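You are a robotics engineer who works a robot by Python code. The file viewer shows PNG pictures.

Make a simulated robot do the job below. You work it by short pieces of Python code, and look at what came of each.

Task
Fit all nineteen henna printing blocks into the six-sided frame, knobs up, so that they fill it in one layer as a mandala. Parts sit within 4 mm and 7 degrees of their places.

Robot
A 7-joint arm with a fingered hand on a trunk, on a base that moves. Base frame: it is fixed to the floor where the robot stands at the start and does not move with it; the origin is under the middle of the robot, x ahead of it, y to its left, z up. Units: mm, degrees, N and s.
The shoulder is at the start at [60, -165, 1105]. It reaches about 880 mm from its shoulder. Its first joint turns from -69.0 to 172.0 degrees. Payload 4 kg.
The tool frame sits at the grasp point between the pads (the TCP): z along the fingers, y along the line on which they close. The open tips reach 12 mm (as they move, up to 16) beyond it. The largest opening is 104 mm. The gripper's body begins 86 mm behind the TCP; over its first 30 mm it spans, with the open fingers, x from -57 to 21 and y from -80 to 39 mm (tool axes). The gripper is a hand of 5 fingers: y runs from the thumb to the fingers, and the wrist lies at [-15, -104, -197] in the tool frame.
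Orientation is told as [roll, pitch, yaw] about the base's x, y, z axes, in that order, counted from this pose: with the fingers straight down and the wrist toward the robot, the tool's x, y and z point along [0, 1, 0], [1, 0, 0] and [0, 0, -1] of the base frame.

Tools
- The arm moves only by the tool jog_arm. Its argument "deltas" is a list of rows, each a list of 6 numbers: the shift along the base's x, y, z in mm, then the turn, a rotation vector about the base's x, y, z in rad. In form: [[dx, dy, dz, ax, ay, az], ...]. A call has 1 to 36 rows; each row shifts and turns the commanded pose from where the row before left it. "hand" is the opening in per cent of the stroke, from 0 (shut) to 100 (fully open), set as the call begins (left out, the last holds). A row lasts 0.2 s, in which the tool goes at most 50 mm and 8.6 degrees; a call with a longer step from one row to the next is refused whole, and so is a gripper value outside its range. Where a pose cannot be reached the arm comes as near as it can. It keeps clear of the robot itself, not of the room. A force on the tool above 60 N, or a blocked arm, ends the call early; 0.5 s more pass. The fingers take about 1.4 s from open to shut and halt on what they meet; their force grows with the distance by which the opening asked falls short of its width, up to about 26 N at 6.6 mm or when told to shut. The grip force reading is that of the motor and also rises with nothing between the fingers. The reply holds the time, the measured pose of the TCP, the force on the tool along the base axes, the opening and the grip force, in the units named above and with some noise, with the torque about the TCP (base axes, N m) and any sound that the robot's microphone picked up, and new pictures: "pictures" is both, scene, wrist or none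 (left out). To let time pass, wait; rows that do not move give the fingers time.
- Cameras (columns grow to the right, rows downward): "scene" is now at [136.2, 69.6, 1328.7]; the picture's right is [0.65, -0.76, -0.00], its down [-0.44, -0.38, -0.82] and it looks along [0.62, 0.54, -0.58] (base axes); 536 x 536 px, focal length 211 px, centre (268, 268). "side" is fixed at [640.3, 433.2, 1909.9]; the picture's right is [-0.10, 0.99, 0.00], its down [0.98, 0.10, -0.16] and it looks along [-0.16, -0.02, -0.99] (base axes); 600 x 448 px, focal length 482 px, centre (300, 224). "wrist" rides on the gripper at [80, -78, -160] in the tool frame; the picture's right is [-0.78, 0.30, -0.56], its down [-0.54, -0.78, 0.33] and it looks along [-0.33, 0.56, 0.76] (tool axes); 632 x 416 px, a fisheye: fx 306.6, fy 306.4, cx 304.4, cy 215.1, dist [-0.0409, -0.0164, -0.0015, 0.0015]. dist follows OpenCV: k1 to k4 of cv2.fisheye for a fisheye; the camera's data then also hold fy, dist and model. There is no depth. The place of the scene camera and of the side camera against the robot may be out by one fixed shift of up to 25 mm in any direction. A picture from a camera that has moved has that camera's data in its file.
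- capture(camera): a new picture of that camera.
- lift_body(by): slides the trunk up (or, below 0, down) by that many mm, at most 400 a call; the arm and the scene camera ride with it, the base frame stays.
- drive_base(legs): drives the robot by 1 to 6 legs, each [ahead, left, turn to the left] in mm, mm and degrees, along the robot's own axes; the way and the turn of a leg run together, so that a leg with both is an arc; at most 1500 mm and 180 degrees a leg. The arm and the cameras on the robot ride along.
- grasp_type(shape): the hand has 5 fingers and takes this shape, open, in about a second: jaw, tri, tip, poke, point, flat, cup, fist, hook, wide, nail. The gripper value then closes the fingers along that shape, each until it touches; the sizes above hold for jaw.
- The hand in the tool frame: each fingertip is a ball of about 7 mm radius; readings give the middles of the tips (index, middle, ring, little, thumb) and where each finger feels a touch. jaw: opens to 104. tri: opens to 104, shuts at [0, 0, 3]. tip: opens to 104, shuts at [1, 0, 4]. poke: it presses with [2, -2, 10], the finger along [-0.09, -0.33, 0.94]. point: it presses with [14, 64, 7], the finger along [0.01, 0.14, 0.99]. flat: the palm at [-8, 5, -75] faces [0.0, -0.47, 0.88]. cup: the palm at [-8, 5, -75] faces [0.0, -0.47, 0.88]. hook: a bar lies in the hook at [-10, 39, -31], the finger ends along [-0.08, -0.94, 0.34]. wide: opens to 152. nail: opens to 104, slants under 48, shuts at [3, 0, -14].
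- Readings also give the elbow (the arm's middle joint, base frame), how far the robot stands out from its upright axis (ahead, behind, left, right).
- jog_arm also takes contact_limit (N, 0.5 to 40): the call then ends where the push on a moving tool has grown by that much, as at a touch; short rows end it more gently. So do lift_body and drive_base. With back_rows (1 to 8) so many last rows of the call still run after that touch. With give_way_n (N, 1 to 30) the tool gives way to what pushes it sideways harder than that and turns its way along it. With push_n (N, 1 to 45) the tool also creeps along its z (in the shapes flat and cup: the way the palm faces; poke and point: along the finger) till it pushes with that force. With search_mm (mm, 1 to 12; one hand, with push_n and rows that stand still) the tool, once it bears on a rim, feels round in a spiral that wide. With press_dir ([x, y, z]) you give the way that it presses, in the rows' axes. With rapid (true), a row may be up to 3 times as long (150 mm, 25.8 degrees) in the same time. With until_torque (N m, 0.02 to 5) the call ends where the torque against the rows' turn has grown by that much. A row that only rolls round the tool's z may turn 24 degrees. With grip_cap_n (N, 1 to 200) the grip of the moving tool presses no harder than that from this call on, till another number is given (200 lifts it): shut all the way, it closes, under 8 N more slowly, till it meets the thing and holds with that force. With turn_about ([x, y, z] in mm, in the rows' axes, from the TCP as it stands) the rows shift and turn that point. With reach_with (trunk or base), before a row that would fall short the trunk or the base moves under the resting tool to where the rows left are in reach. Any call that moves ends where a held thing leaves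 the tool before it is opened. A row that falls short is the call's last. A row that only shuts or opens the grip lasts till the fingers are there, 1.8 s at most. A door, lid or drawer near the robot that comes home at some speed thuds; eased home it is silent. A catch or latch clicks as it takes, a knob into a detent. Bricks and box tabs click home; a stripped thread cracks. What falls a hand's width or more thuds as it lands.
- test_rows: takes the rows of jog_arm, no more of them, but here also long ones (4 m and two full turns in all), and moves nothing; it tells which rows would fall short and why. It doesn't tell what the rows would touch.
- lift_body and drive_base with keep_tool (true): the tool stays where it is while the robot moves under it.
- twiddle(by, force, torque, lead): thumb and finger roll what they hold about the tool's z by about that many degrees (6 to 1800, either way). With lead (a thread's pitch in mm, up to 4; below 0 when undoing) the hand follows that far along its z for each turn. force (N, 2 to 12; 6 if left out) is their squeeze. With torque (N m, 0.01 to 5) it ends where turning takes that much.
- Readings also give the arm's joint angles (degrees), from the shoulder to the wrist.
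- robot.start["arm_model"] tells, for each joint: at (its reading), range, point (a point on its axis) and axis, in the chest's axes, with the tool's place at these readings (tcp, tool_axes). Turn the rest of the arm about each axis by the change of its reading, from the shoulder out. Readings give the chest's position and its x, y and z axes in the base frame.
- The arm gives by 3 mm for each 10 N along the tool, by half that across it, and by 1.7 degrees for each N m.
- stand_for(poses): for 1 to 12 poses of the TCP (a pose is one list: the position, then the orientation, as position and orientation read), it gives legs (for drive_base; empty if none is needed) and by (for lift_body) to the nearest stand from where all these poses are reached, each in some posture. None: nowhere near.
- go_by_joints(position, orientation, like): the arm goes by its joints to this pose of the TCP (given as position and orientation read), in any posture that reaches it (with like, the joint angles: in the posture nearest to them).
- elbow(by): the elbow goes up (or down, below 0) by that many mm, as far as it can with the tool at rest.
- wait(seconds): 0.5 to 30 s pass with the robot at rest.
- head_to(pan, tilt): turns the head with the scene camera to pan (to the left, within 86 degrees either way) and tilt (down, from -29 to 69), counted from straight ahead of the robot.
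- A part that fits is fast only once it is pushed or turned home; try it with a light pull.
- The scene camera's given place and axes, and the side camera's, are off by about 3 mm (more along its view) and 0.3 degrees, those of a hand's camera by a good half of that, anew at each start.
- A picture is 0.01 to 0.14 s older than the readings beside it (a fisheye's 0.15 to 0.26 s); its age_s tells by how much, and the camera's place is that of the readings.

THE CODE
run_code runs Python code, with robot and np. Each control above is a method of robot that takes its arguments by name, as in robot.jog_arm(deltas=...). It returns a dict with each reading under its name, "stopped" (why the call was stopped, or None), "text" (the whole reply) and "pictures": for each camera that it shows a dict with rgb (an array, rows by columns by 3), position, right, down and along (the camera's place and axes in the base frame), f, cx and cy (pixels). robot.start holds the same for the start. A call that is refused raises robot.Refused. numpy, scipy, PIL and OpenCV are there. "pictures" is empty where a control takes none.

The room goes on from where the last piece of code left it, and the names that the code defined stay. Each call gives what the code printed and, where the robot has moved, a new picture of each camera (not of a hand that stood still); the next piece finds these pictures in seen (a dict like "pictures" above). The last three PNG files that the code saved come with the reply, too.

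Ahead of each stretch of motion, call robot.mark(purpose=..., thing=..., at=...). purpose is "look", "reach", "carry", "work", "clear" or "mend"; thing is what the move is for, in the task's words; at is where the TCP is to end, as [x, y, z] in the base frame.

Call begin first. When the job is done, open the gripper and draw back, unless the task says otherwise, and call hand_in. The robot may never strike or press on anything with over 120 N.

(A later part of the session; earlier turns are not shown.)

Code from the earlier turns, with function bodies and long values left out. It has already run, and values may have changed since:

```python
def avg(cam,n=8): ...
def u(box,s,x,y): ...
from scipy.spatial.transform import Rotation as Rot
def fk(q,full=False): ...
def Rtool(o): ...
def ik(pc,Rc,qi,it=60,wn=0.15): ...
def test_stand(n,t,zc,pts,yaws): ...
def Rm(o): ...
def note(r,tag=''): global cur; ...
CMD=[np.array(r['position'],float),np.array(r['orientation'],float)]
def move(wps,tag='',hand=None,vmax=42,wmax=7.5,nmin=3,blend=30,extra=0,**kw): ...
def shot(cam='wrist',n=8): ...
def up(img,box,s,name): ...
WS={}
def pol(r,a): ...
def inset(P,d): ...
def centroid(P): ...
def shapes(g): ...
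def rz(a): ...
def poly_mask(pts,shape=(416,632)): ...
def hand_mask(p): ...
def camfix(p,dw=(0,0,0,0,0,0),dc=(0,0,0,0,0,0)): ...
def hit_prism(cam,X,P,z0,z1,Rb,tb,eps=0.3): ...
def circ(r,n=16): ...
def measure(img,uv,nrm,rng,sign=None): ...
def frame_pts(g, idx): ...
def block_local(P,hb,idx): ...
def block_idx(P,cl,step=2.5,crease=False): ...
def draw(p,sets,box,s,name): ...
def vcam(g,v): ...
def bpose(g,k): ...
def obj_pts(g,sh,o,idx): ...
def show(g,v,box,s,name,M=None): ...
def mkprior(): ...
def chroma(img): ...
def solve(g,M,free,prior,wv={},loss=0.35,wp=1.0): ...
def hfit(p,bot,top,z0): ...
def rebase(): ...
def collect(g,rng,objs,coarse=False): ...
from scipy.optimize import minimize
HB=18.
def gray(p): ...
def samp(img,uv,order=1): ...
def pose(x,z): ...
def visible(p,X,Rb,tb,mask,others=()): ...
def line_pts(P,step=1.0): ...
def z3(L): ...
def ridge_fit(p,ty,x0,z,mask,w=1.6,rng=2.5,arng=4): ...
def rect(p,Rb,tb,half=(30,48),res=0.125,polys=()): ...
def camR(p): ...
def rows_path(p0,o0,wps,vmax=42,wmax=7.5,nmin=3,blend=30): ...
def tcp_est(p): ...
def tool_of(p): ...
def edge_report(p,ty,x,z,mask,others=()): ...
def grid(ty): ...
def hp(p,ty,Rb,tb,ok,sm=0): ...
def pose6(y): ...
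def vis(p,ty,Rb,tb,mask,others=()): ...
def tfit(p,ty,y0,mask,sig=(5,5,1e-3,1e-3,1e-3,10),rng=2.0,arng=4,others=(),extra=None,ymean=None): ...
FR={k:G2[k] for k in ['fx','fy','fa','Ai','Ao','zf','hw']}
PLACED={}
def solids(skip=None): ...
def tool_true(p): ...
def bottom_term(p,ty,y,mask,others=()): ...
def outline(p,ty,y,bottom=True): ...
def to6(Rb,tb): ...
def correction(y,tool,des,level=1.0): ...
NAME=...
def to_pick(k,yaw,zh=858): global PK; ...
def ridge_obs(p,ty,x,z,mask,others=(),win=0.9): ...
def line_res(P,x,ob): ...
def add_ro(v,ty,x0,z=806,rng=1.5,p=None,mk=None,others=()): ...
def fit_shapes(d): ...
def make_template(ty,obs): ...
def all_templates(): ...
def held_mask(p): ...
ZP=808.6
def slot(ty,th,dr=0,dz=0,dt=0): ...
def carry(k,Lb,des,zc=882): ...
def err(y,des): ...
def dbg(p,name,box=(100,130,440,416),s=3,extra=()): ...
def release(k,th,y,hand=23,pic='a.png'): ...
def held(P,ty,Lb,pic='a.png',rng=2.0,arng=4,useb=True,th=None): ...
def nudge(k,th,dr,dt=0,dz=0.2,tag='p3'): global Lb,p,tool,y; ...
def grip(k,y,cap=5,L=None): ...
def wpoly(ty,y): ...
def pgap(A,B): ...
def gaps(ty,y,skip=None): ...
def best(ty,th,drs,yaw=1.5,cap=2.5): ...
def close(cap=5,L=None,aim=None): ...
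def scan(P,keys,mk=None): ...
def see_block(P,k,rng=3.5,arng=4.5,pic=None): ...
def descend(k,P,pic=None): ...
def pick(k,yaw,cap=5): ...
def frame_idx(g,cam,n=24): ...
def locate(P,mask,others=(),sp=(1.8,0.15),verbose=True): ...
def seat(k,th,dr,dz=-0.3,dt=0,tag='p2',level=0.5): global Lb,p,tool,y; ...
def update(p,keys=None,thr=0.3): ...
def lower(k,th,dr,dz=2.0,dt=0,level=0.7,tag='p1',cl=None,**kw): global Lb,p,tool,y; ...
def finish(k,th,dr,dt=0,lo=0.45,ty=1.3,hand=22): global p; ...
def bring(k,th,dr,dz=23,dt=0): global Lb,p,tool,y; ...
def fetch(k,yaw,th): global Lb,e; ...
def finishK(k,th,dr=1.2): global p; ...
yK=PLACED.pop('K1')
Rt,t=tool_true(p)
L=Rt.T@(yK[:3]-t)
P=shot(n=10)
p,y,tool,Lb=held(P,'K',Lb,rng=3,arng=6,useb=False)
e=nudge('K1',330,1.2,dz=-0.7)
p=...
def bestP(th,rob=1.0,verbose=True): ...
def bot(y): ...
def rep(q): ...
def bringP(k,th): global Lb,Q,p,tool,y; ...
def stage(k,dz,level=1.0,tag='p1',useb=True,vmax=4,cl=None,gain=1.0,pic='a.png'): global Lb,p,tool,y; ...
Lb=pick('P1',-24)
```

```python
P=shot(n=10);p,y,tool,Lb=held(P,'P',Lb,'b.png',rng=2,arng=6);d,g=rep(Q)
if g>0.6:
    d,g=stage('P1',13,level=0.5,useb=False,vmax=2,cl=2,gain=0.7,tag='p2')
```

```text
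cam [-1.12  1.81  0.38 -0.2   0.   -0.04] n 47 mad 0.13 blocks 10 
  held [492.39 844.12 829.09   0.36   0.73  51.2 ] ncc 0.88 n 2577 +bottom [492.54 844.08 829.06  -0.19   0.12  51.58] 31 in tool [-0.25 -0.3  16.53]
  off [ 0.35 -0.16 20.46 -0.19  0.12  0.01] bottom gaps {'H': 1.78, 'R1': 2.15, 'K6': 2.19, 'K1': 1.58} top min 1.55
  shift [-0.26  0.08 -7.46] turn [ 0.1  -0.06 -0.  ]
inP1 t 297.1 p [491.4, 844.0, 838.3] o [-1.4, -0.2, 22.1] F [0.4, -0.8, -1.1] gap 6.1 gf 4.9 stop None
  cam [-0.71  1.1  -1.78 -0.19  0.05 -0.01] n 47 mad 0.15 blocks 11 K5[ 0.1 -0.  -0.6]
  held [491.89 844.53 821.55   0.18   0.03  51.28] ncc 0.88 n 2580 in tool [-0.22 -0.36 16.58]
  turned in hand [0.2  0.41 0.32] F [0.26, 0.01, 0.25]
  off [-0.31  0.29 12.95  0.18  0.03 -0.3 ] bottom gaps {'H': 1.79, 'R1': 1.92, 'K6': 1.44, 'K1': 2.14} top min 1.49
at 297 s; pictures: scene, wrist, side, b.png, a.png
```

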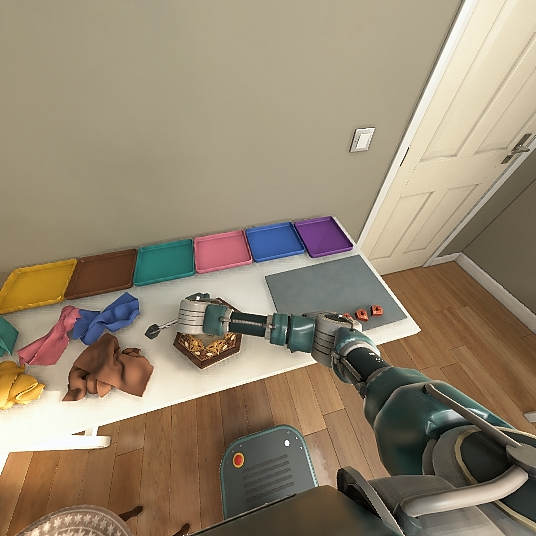

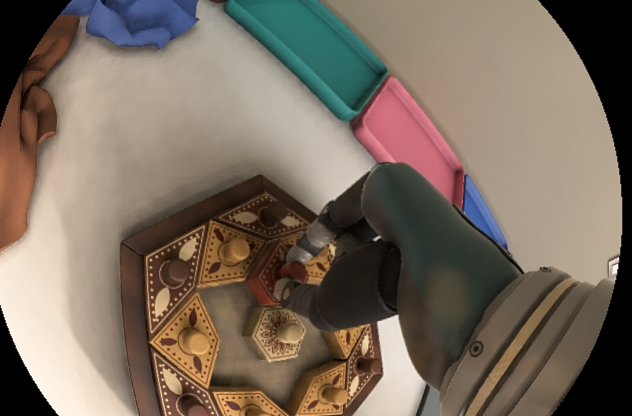

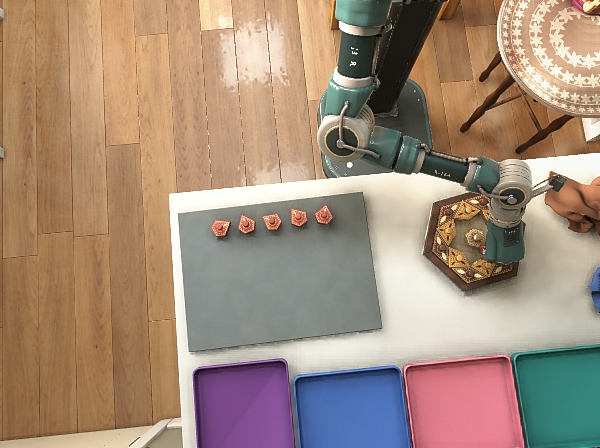

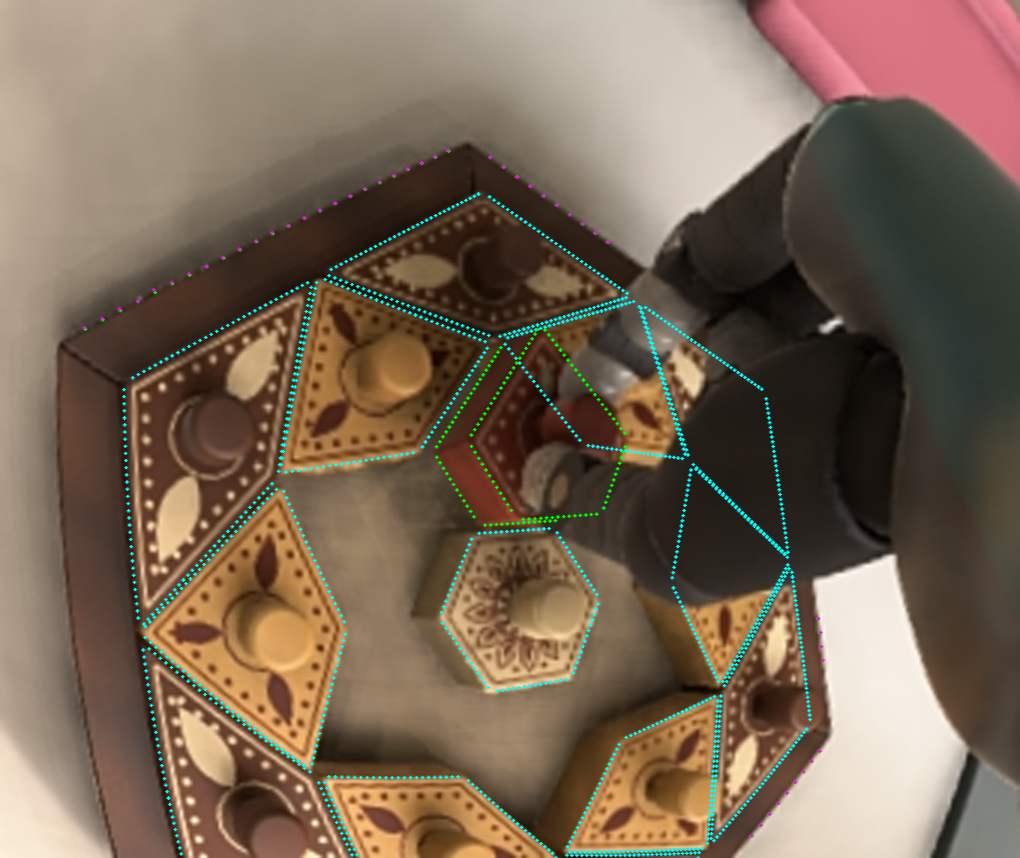

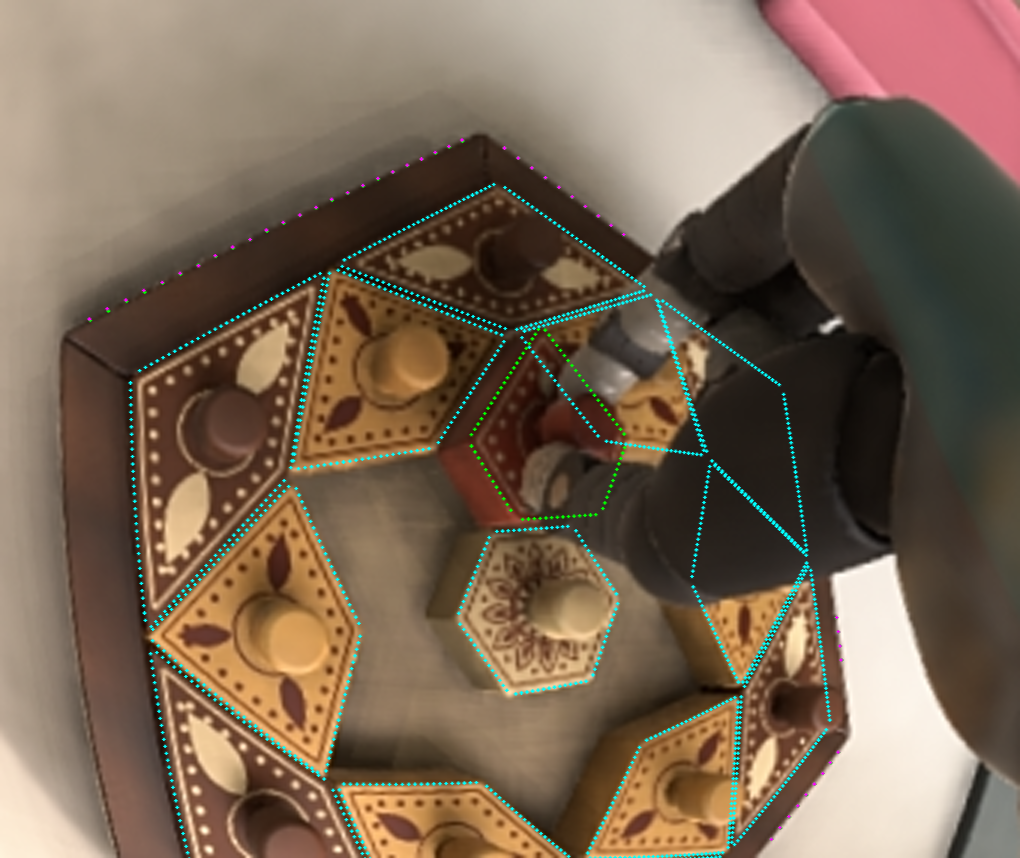

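```python
def seatP(k,th,out=0.7,dz=-0.2,cl=3,level=0.7):
    global p,y,tool,Lb
    a=np.radians(FR['fa']+th) if isinstance(FR,dict) else None
    u=(Q[:2]-slot('H',0)[:2]);u/=np.linalg.norm(u)
    des=Q+np.r_[out*u,dz,0,0,0];R0=Lb[0]
    pn,on=correction(y,tool,des,level=level)
    w1=(np.r_[0.4*CMD[0][:2]+0.6*pn[:2],pn[2]+3.0],on)
    r=move([w1,(pn,on)],'set'+k,vmax=4.0,wmax=3,blend=0.8,extra=2,nmin=4,contact_limit=cl);print('  mean F',r.get('mean force'))
    P=shot(n=12);WS[k+'p3']=P
    p,y,tool,Lb=held(P,'P',Lb,rng=1.5,arng=4,useb=False);print('  turned in hand',np.degrees(Rot.from_matrix(Lb[0]@R0.T).as_rotvec()),gaps('P',y))
    return err(y,slot('P',th))
print(FR, slot('P',0), slot('H',0))
```

```text
{'fx': np.float64(468.1522158372416), 'fy': np.float64(813.3865198732826), 'fa': np.float64(52.48476853546935), 'Ai': np.float64(92.35479844978552), 'Ao': np.float64(107.44036106700058), 'zf': np.float64(791.8143689764928), 'hw': np.float64(11.38453295369689)} [491.72 844.08 808.6    0.     0.    52.48] [468.15 813.39 808.6    0.     0.    52.48]
at 297 s; pictures: none, as the robot has not moved
```

```python
e=seatP('P1',0,out=0.6)
```

```text
shift [  0.67   0.22 -13.16] turn [-0.12 -0.02  0.3 ]
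setP1 t 299.4 p [492.0, 843.9, 824.2] o [-1.4, -0.2, 22.1] F [-0.8, -0.2, -0.1] gap 6.1 gf 5.4 stop None
  mean F [0.2, -0.25, 0.03]
  cam [ 0.    1.14 -1.03 -0.2  -0.07 -0.11] n 47 mad 0.12 blocks 11 
  held [492.01 844.57 808.19   0.79   0.24  51.25] ncc 0.87 n 2588 in tool [-0.18 -0.4  16.62]
  turned in hand [-0.07  0.63  0.02] {'H': 1.86, 'R1': 1.87, 'K6': 1.47, 'K1': 2.0}
  ERR radial 0.57 tang 0.07 z -0.41 tilt 0.8 0.2 yaw -1.23
at 299 s; pictures: scene, wrist, side, a.png
```

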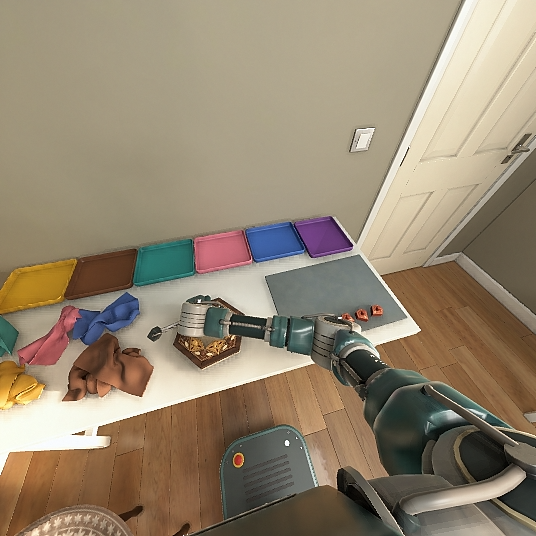

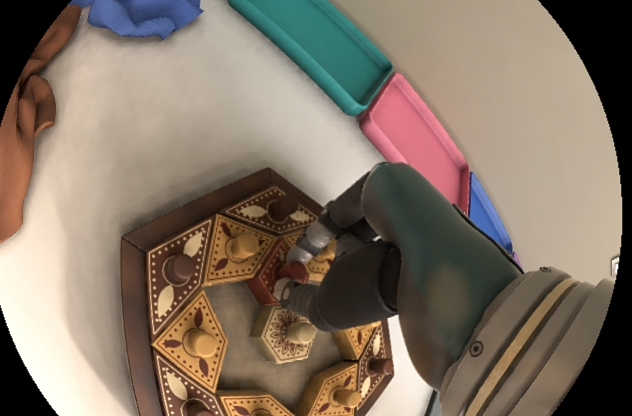

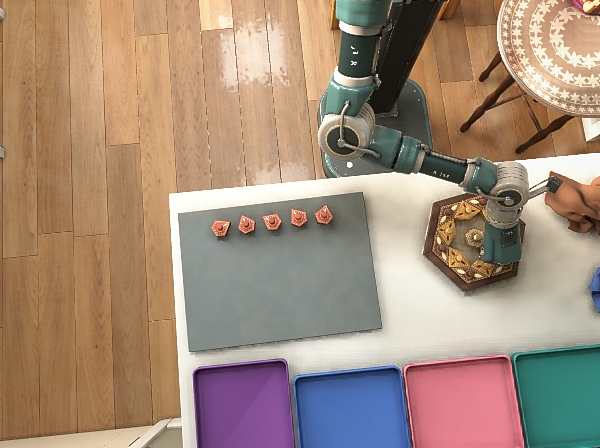

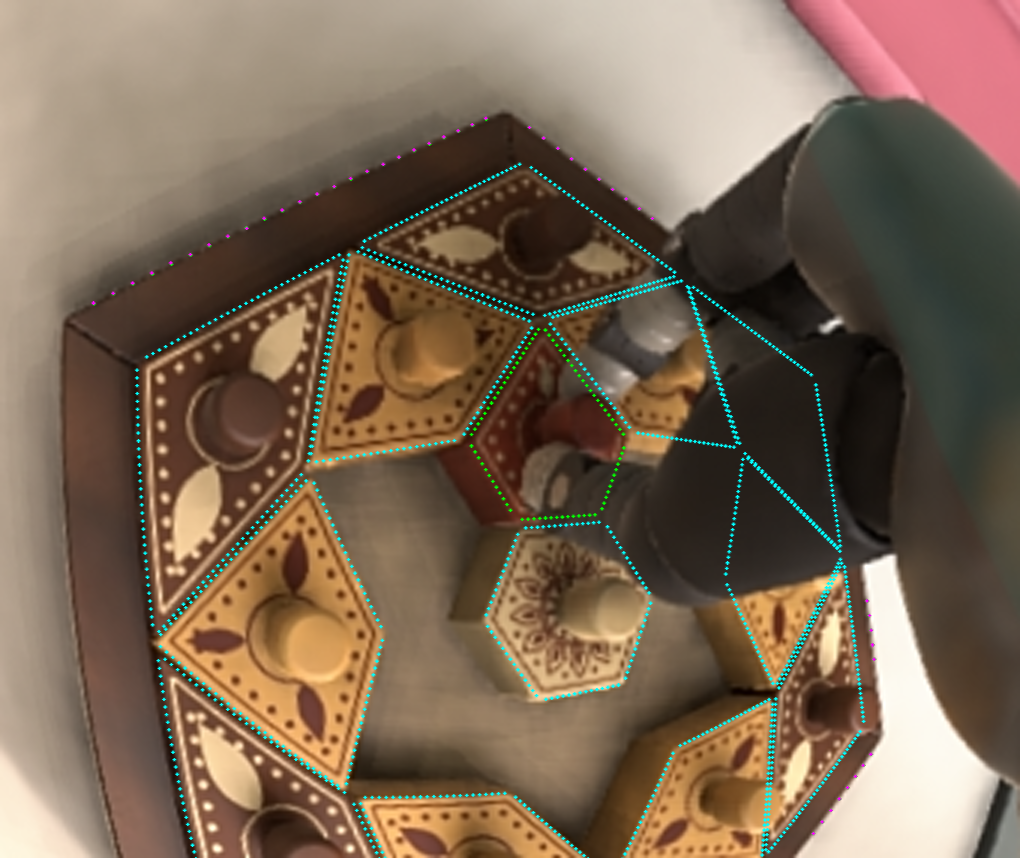

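```python
e=nudge('P1',0,1.4,dt=0.2,dz=-0.35)
```

```text
shift [ 0.38  0.74 -0.35] turn [ 0.01 -0.02  1.23]
homeP1 t 300.5 p [493.6, 845.1, 824.1] o [-1.0, -0.1, 23.7] F [0.5, -0.1, -0.3] gap 6.1 gf 5.3 stop None
  mean F [-0.54, -0.1, -0.24]
  cam [-0.27  1.57 -1.52 -0.08 -0.   -0.08] n 45 mad 0.13 blocks 10 K6[-0.   0.1  0.4]
  held [493.11 845.48 807.63   1.03   0.5   52.5 ] ncc 0.87 n 2587 in tool [-0.21 -0.42 16.65]
  ERR radial 1.96 tang -0.25 z -0.97 tilt 1.0 0.5 yaw 0.02
at 301 s; pictures: scene, wrist, side, a.png
```

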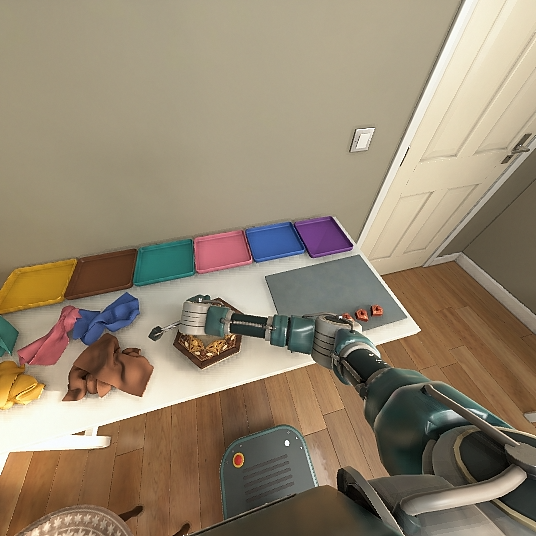

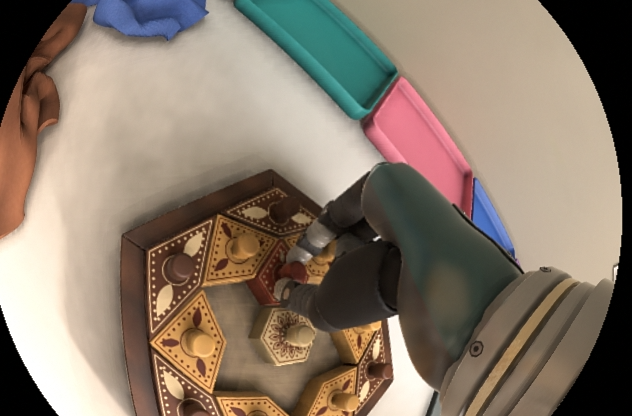

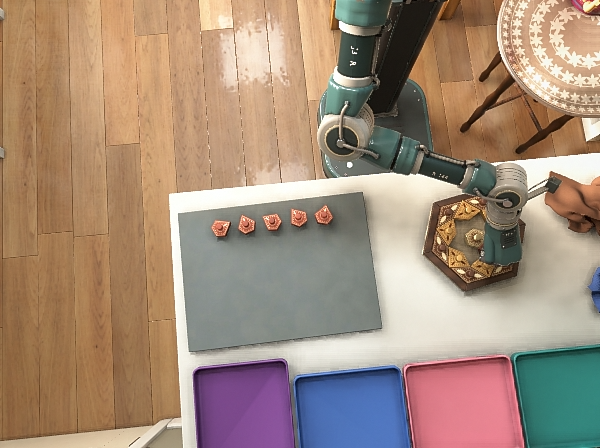

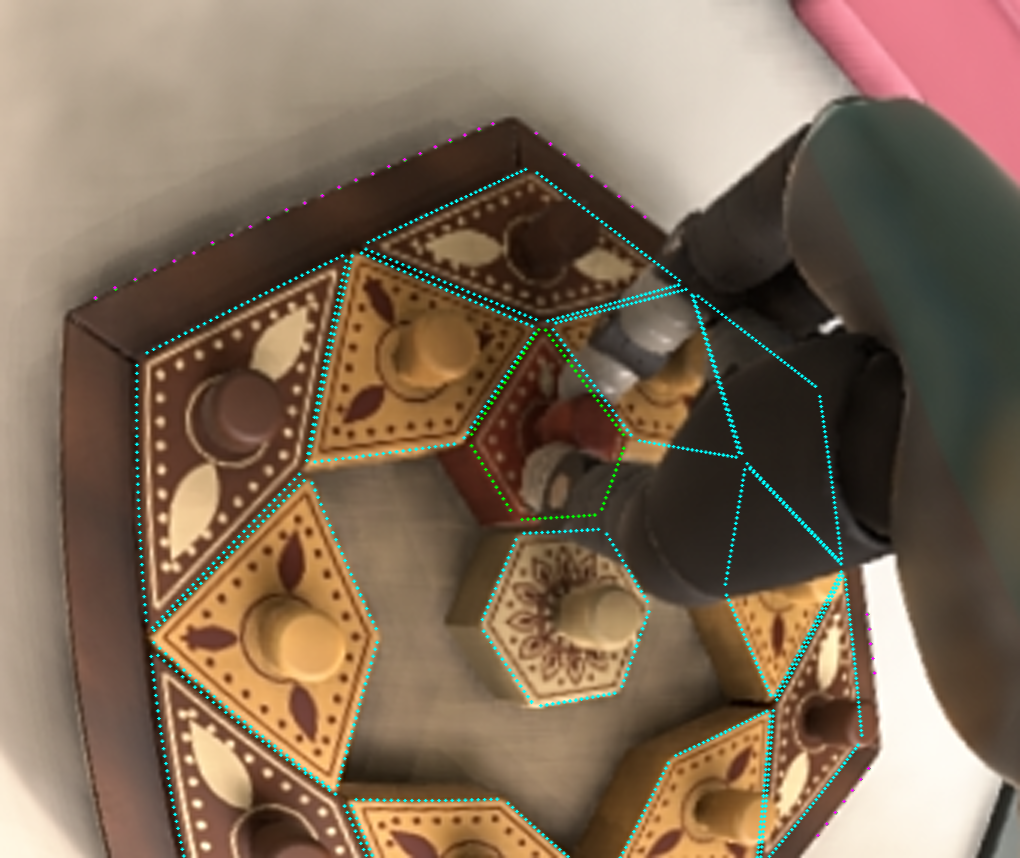

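```python
p=release('P1',0,y,hand=20);update(p);print(gaps('P',PLACED['P1']) if False else '', {k:np.round(v[0]-PLACED[k][[0,1,5]],2) for k,v in p['now'].items()})
```

```text
open t 302.2 p [493.6, 845.2, 824.2] o [-1.0, -0.1, 23.7] F [-0.2, 0.4, 0.9] gap 22.4 gf 0.0 stop None
  cam [-0.27  1.59 -1.46 -0.08 -0.   -0.08] n 44 mad 0.13 blocks 9 K6[0.  0.1 0.5]
  released [492.47 845.73  51.1 ] 0.91 2872
  ERR radial 1.76 tang 0.41 z 0.00 tilt 0.0 0.0 yaw -1.38
 {'H': array([-0.03,  0.07, -0.01]), 'R4': array([ 0.03, -0.07,  0.01]), 'R3': array([ 0.02, -0.06,  0.04]), 'R5': array([-0.02, -0.03, -0.11]), 'R1': array([ 0.01, -0.01,  0.06]), 'K6': array([0.02, 0.07, 0.33]), 'K2': array([-0.06,  0.03, -0.16]), 'K4': array([-0.05, -0.01, -0.02]), 'K3': array([-0.  , -0.03, -0.05])}
at 302 s; pictures: scene, wrist, side, a.png
```

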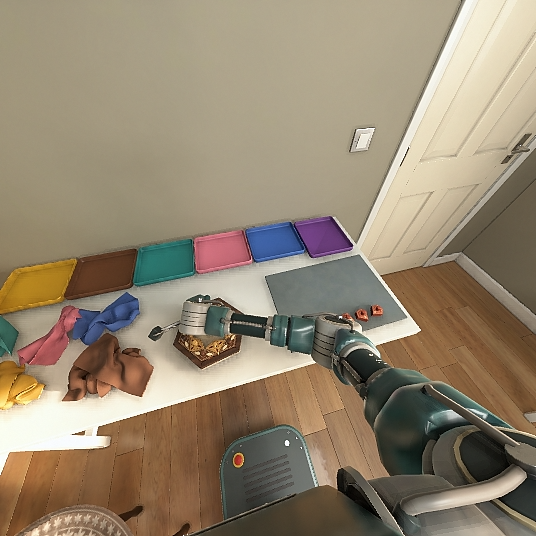

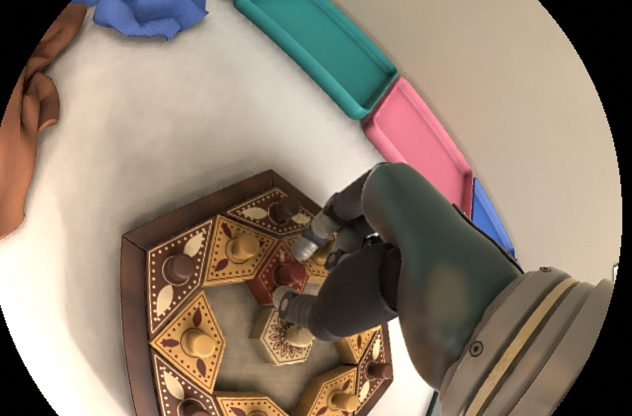

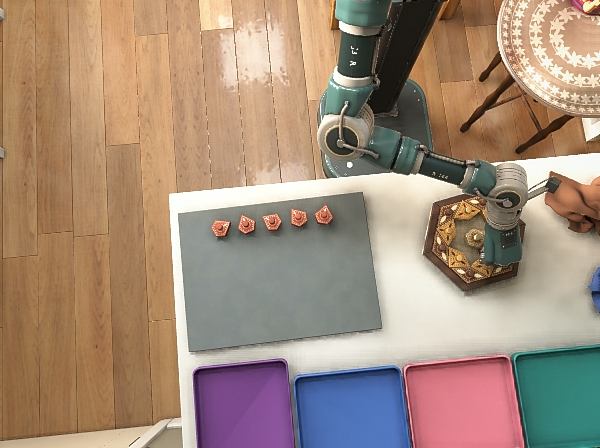

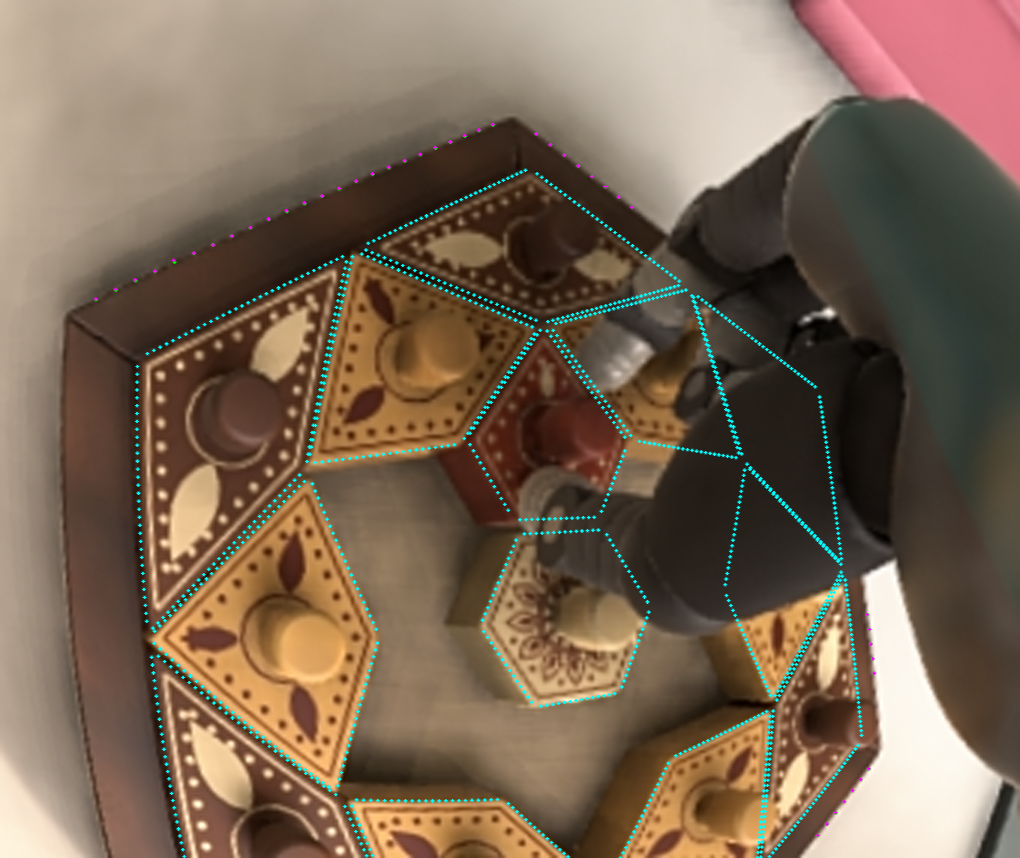

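```python
Lb=pick('P6',25)
```

```text
hoverP6 t 305.8 p [451.4, 461.4, 859.0] o [-0.1, 0.2, 24.9] F [-0.2, 0.7, 0.1] gap 22.4 gf 0.0 stop None
  P6 [452.62 462.24 806.01 175.27] ncc 0.94 4362 in tool [ 0.04  0.87 53.17]
downP6 t 307.7 p [451.2, 463.3, 821.1] o [-0.1, 0.2, 24.9] F [1.3, -0.2, -0.2] gap 22.4 gf 0.0 stop None
  P6 [452.6  462.52 805.48 175.23] ncc 0.95 2720 in tool [-0.14 -0.31 15.78]
close t 309.4 p [451.1, 463.3, 821.2] o [-0.1, 0.2, 24.9] F [0.0, 0.0, -0.6] gap 11.3 gf 4.8 stop None
   [1.2, 10.9, 3.5] [-0.8, -14.3, 2.9] [[1.1, 5.6, 4.0], None, None, None, [-0.2, -8.2, 4.1]]
  on closing [-0.56  0.04 -0.    1.38  0.32  2.58] 0.94 2807 in tool [ 0.1  -0.79 15.77]
at 309 s; pictures: scene, wrist, side, a.png
```

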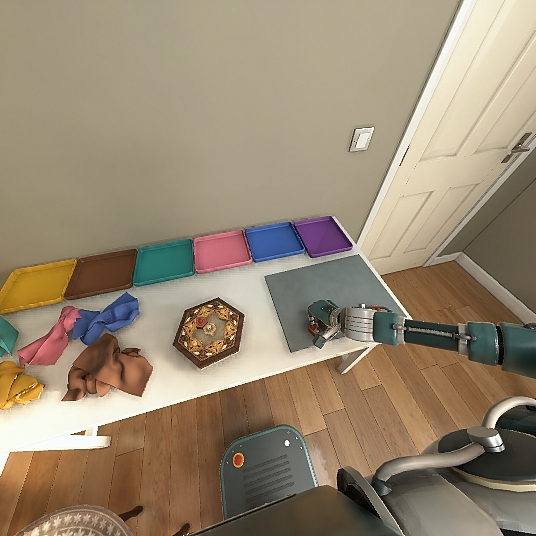

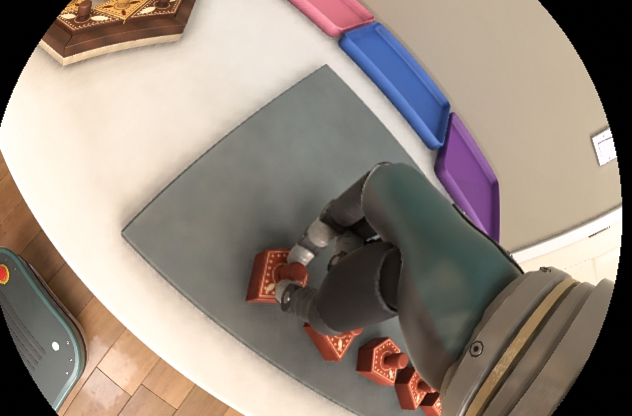

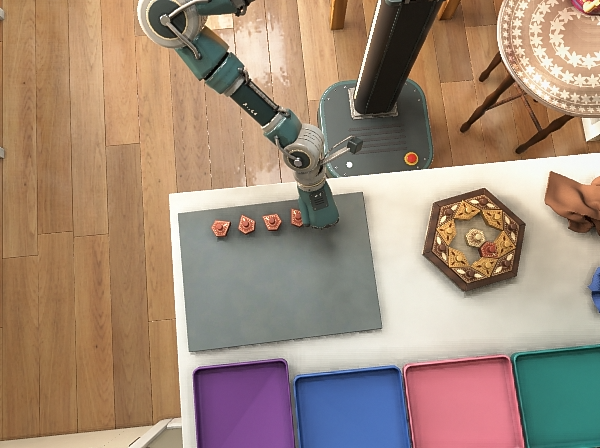

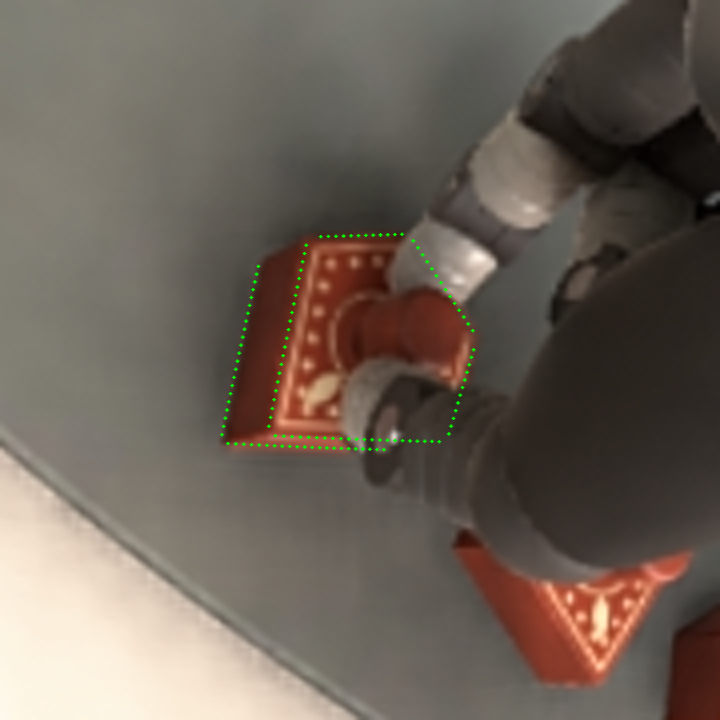

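```python
d,g=bringP('P6',120)
```

```text
best 120 [ 0.78 -0.23 -0.95] {'H': 1.18, 'R5': 1.15, 'K2': 1.27, 'K3': 1.25}
  place yaw 18.5
carryP6 t 313.0 p [431.0, 818.2, 852.8] o [0.1, 0.0, 18.6] F [0.4, -0.4, -0.3] gap 11.3 gf 5.4 stop None
  cam [-1.2   1.57 -0.48 -0.17 -0.03 -0.09] n 52 mad 0.12 blocks 10 H[-0.1  0.   0.5]
  held [430.12 819.6  836.42   1.84   0.58 171.51] ncc 0.92 n 2817 +bottom [430.3  819.5  836.43   0.32  -0.12 171.55] 20 in tool [ 0.01 -0.66 15.8 ]
  turned in hand [ 0.18 -1.19  0.04]
  best 120 [ 0.78 -0.22 -0.96] {'H': 1.18, 'R5': 1.14, 'K2': 1.27, 'K3': 1.25}
  off [ 1.26  0.73 27.83  0.32 -0.12  0.02] bottom gaps {'H': 0.02, 'R5': 2.55, 'K2': 2.79, 'K3': 1.16} top min 0.05
at 313 s; pictures: scene, wrist, side, b.png
```

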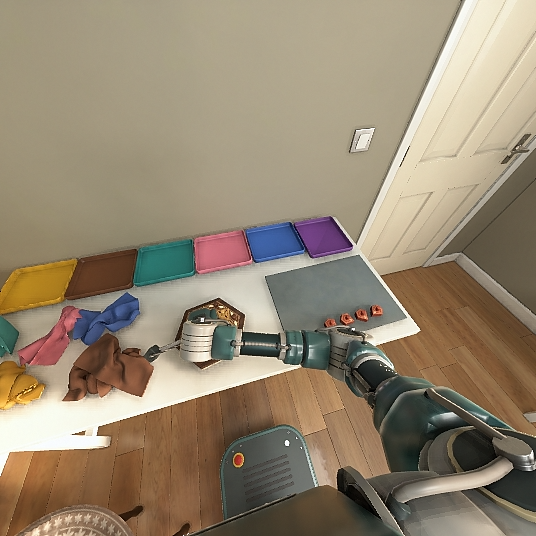

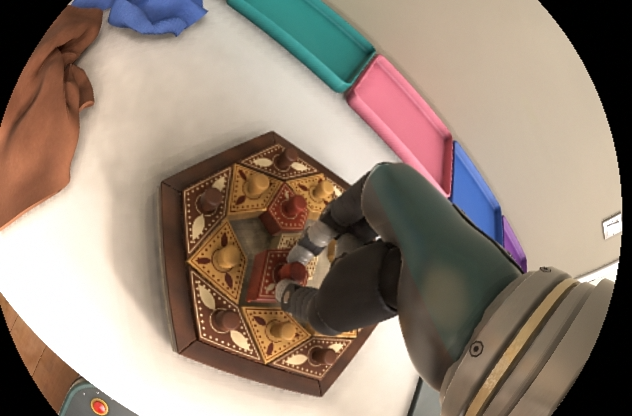

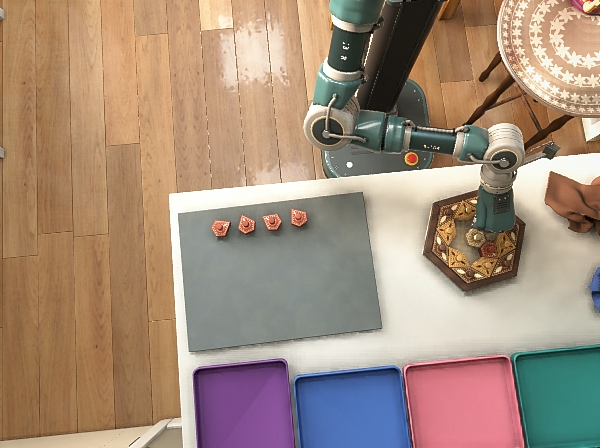

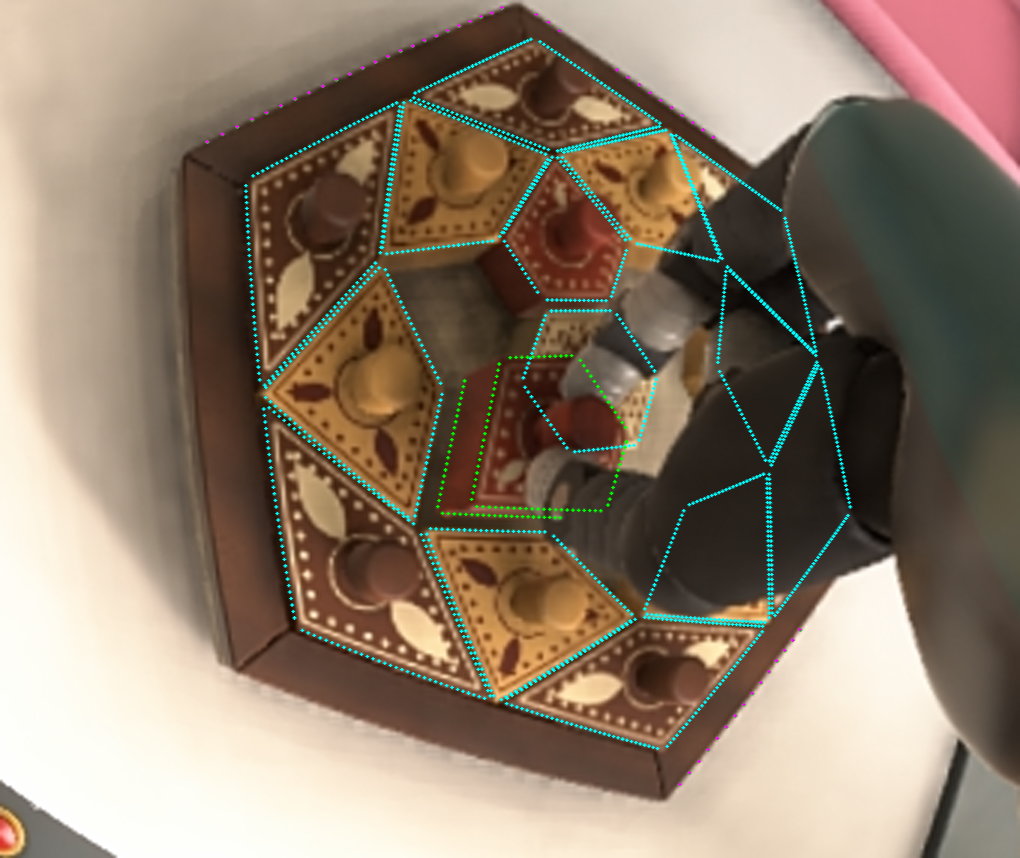

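```python
d,g=stage('P6',20.6,pic='b.png')
if g>0.6:
    d,g=stage('P6',13,level=0.5,useb=False,vmax=2,cl=2,gain=0.7,tag='p2')
```

```text
shift [-1.22 -0.64 -7.23] turn [-0.32  0.12 -0.02]
inP6 t 314.3 p [430.6, 817.2, 844.1] o [-0.3, 0.3, 18.7] F [0.3, 0.2, 0.8] gap 8.5 gf 5.6 stop None
  cam [ 0.12  1.23 -1.14 -0.13  0.01 -0.07] n 52 mad 0.08 blocks 10 
  held [428.93 819.04 829.31  -2.2    3.57 168.61] ncc 0.95 n 2649 +bottom [428.94 819.05 829.34  -2.44   3.69 168.71] 26 in tool [ 0.62 -0.63 15.85]
  turned in hand [ 4.31 -1.09  2.83] F [0.1, -0.04, -0.1]
  off [-0.11  0.27 20.74 -2.44  3.69 -2.82] bottom gaps {'H': 1.83, 'R5': 0.24, 'K2': -0.64, 'K3': 0.22} top min 0.11
at 314 s; pictures: scene, wrist, side, b.png
```

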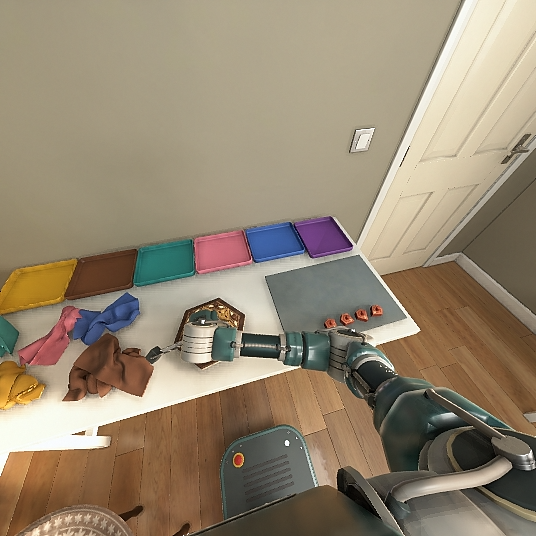

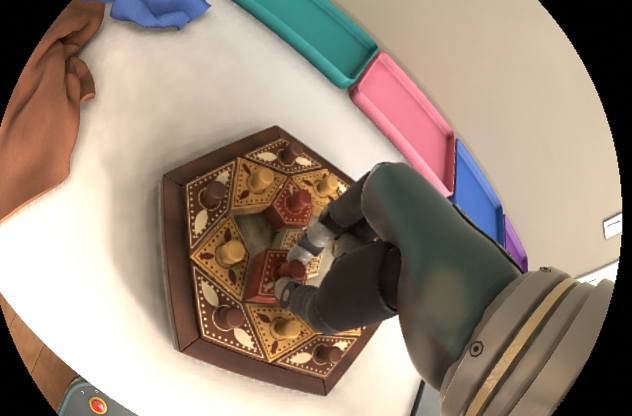

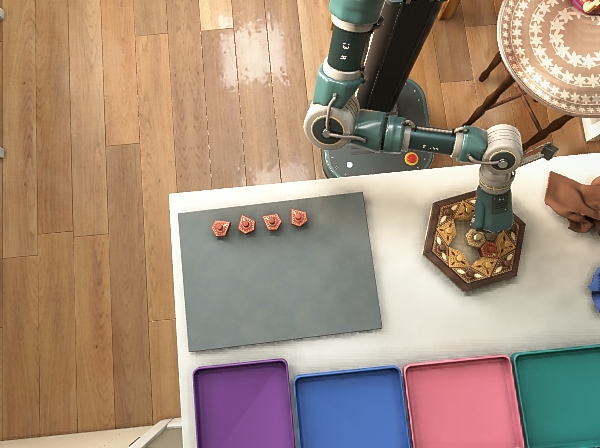

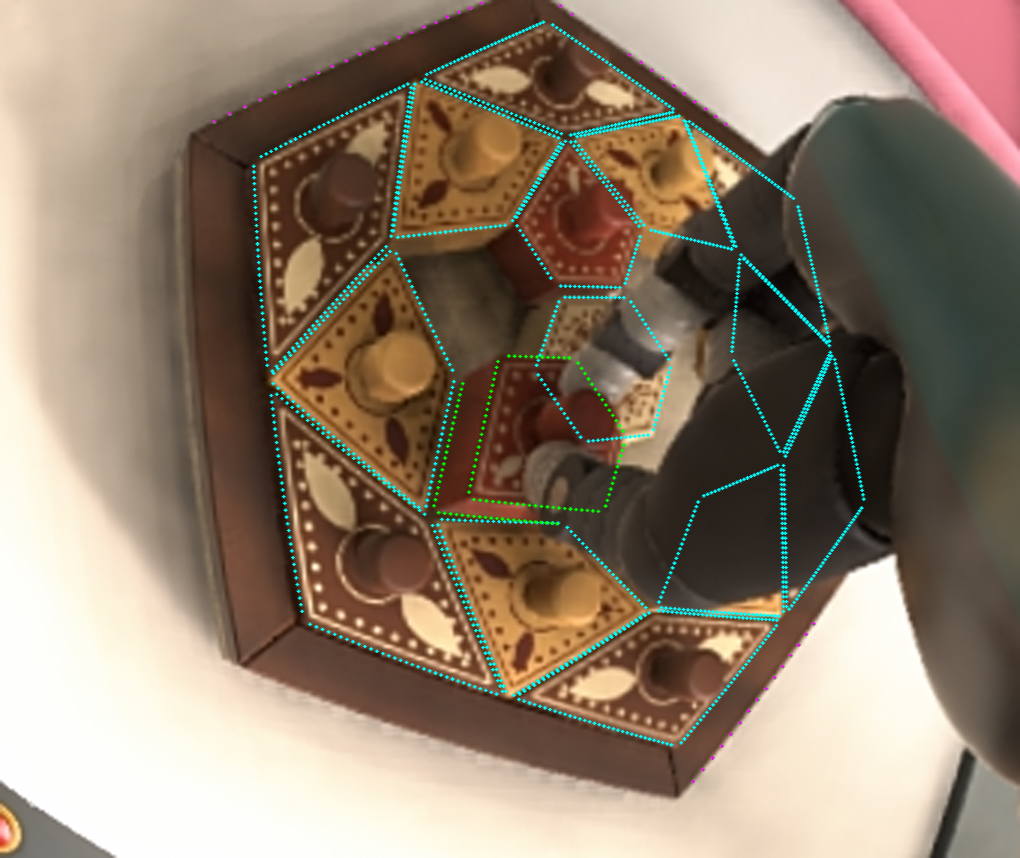

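```python
d,g=stage('P6',20.4,pic='b.png')
```

```text
shift [-0.87 -0.96 -0.34] turn [ 2.53 -3.63  2.82]
inP6 t 315.6 p [429.1, 815.9, 844.4] o [0.7, -3.8, 21.0] F [0.2, 0.1, 0.3] gap 10.4 gf 5.0 stop None
  cam [-0.77  1.07 -0.74 -0.22  0.05 -0.01] n 52 mad 0.11 blocks 10 
  held [428.78 818.25 828.92   1.88  -1.46 172.68] ncc 0.94 n 2758 +bottom [428.61 818.26 829.07   1.64  -0.83 172.44] 33 in tool [ 0.48 -1.12 15.64]
  turned in hand [-1.51  1.24 -1.23] F [0.28, -0.1, -0.33]
  off [-0.43 -0.51 20.47  1.64 -0.83  0.92] bottom gaps {'H': 1.18, 'R5': 0.85, 'K2': 0.94, 'K3': 0.94} top min 0.39
at 316 s; pictures: scene, wrist, side, b.png
```

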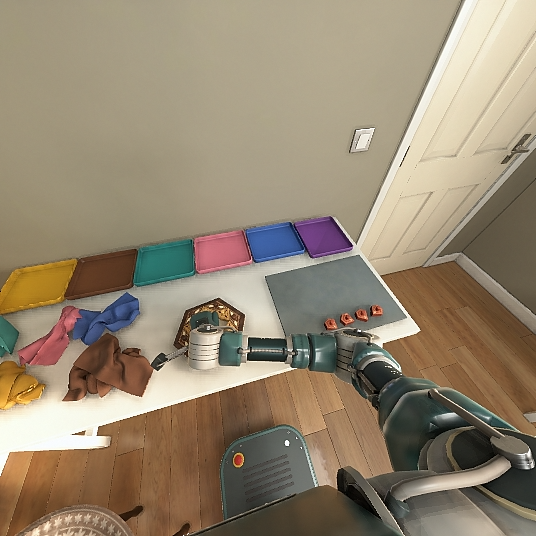

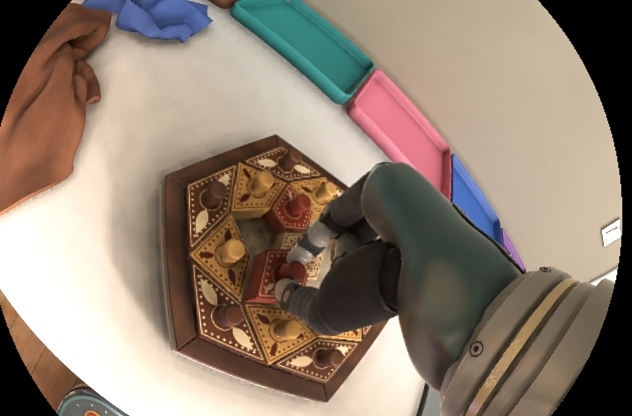

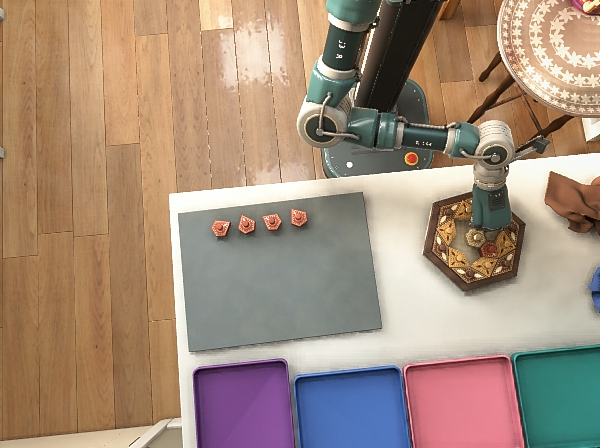

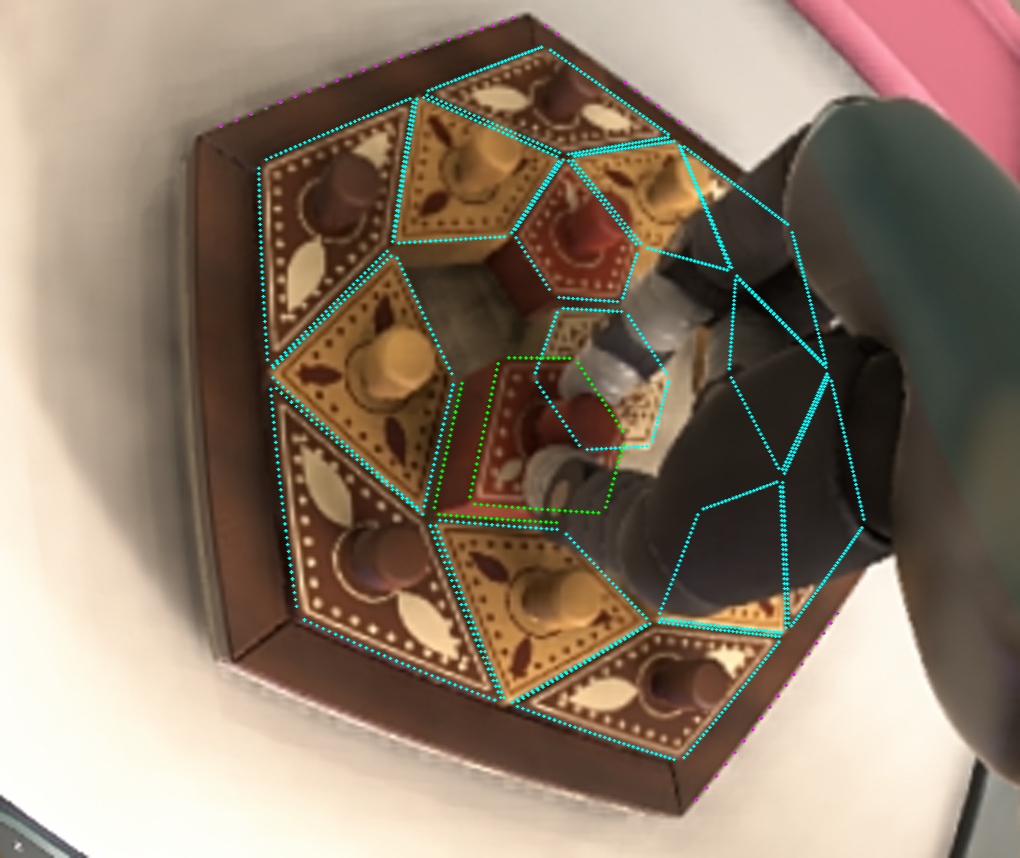

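```python
d,g=stage('P6',13,level=0.6,useb=False,vmax=2.5,cl=2,gain=0.7,tag='p2')
```

```text
shift [ 0.44  0.62 -7.47] turn [-0.97  0.51 -0.64]
inP6 t 317.8 p [428.9, 818.8, 836.4] o [0.6, -2.9, 20.6] F [1.0, -0.3, -0.3] gap 10.9 gf 5.3 stop None
  cam [-0.32  0.79 -0.52 -0.14  0.03 -0.02] n 51 mad 0.06 blocks 9 H[-0.1 -0.   0.4]
  held [428.7  819.11 821.57   1.33  -0.37 172.4 ] ncc 0.94 n 2649 in tool [ 0.42 -0.88 15.66]
  turned in hand [-0.32  0.28 -0.49] F [-0.16, -0.1, 0.17]
  off [-0.35  0.33 12.97  1.33 -0.37  0.88] bottom gaps {'H': 1.36, 'R5': 0.91, 'K2': 1.42, 'K3': 0.27} top min 0.57
at 318 s; pictures: scene, wrist, side, a.png
```

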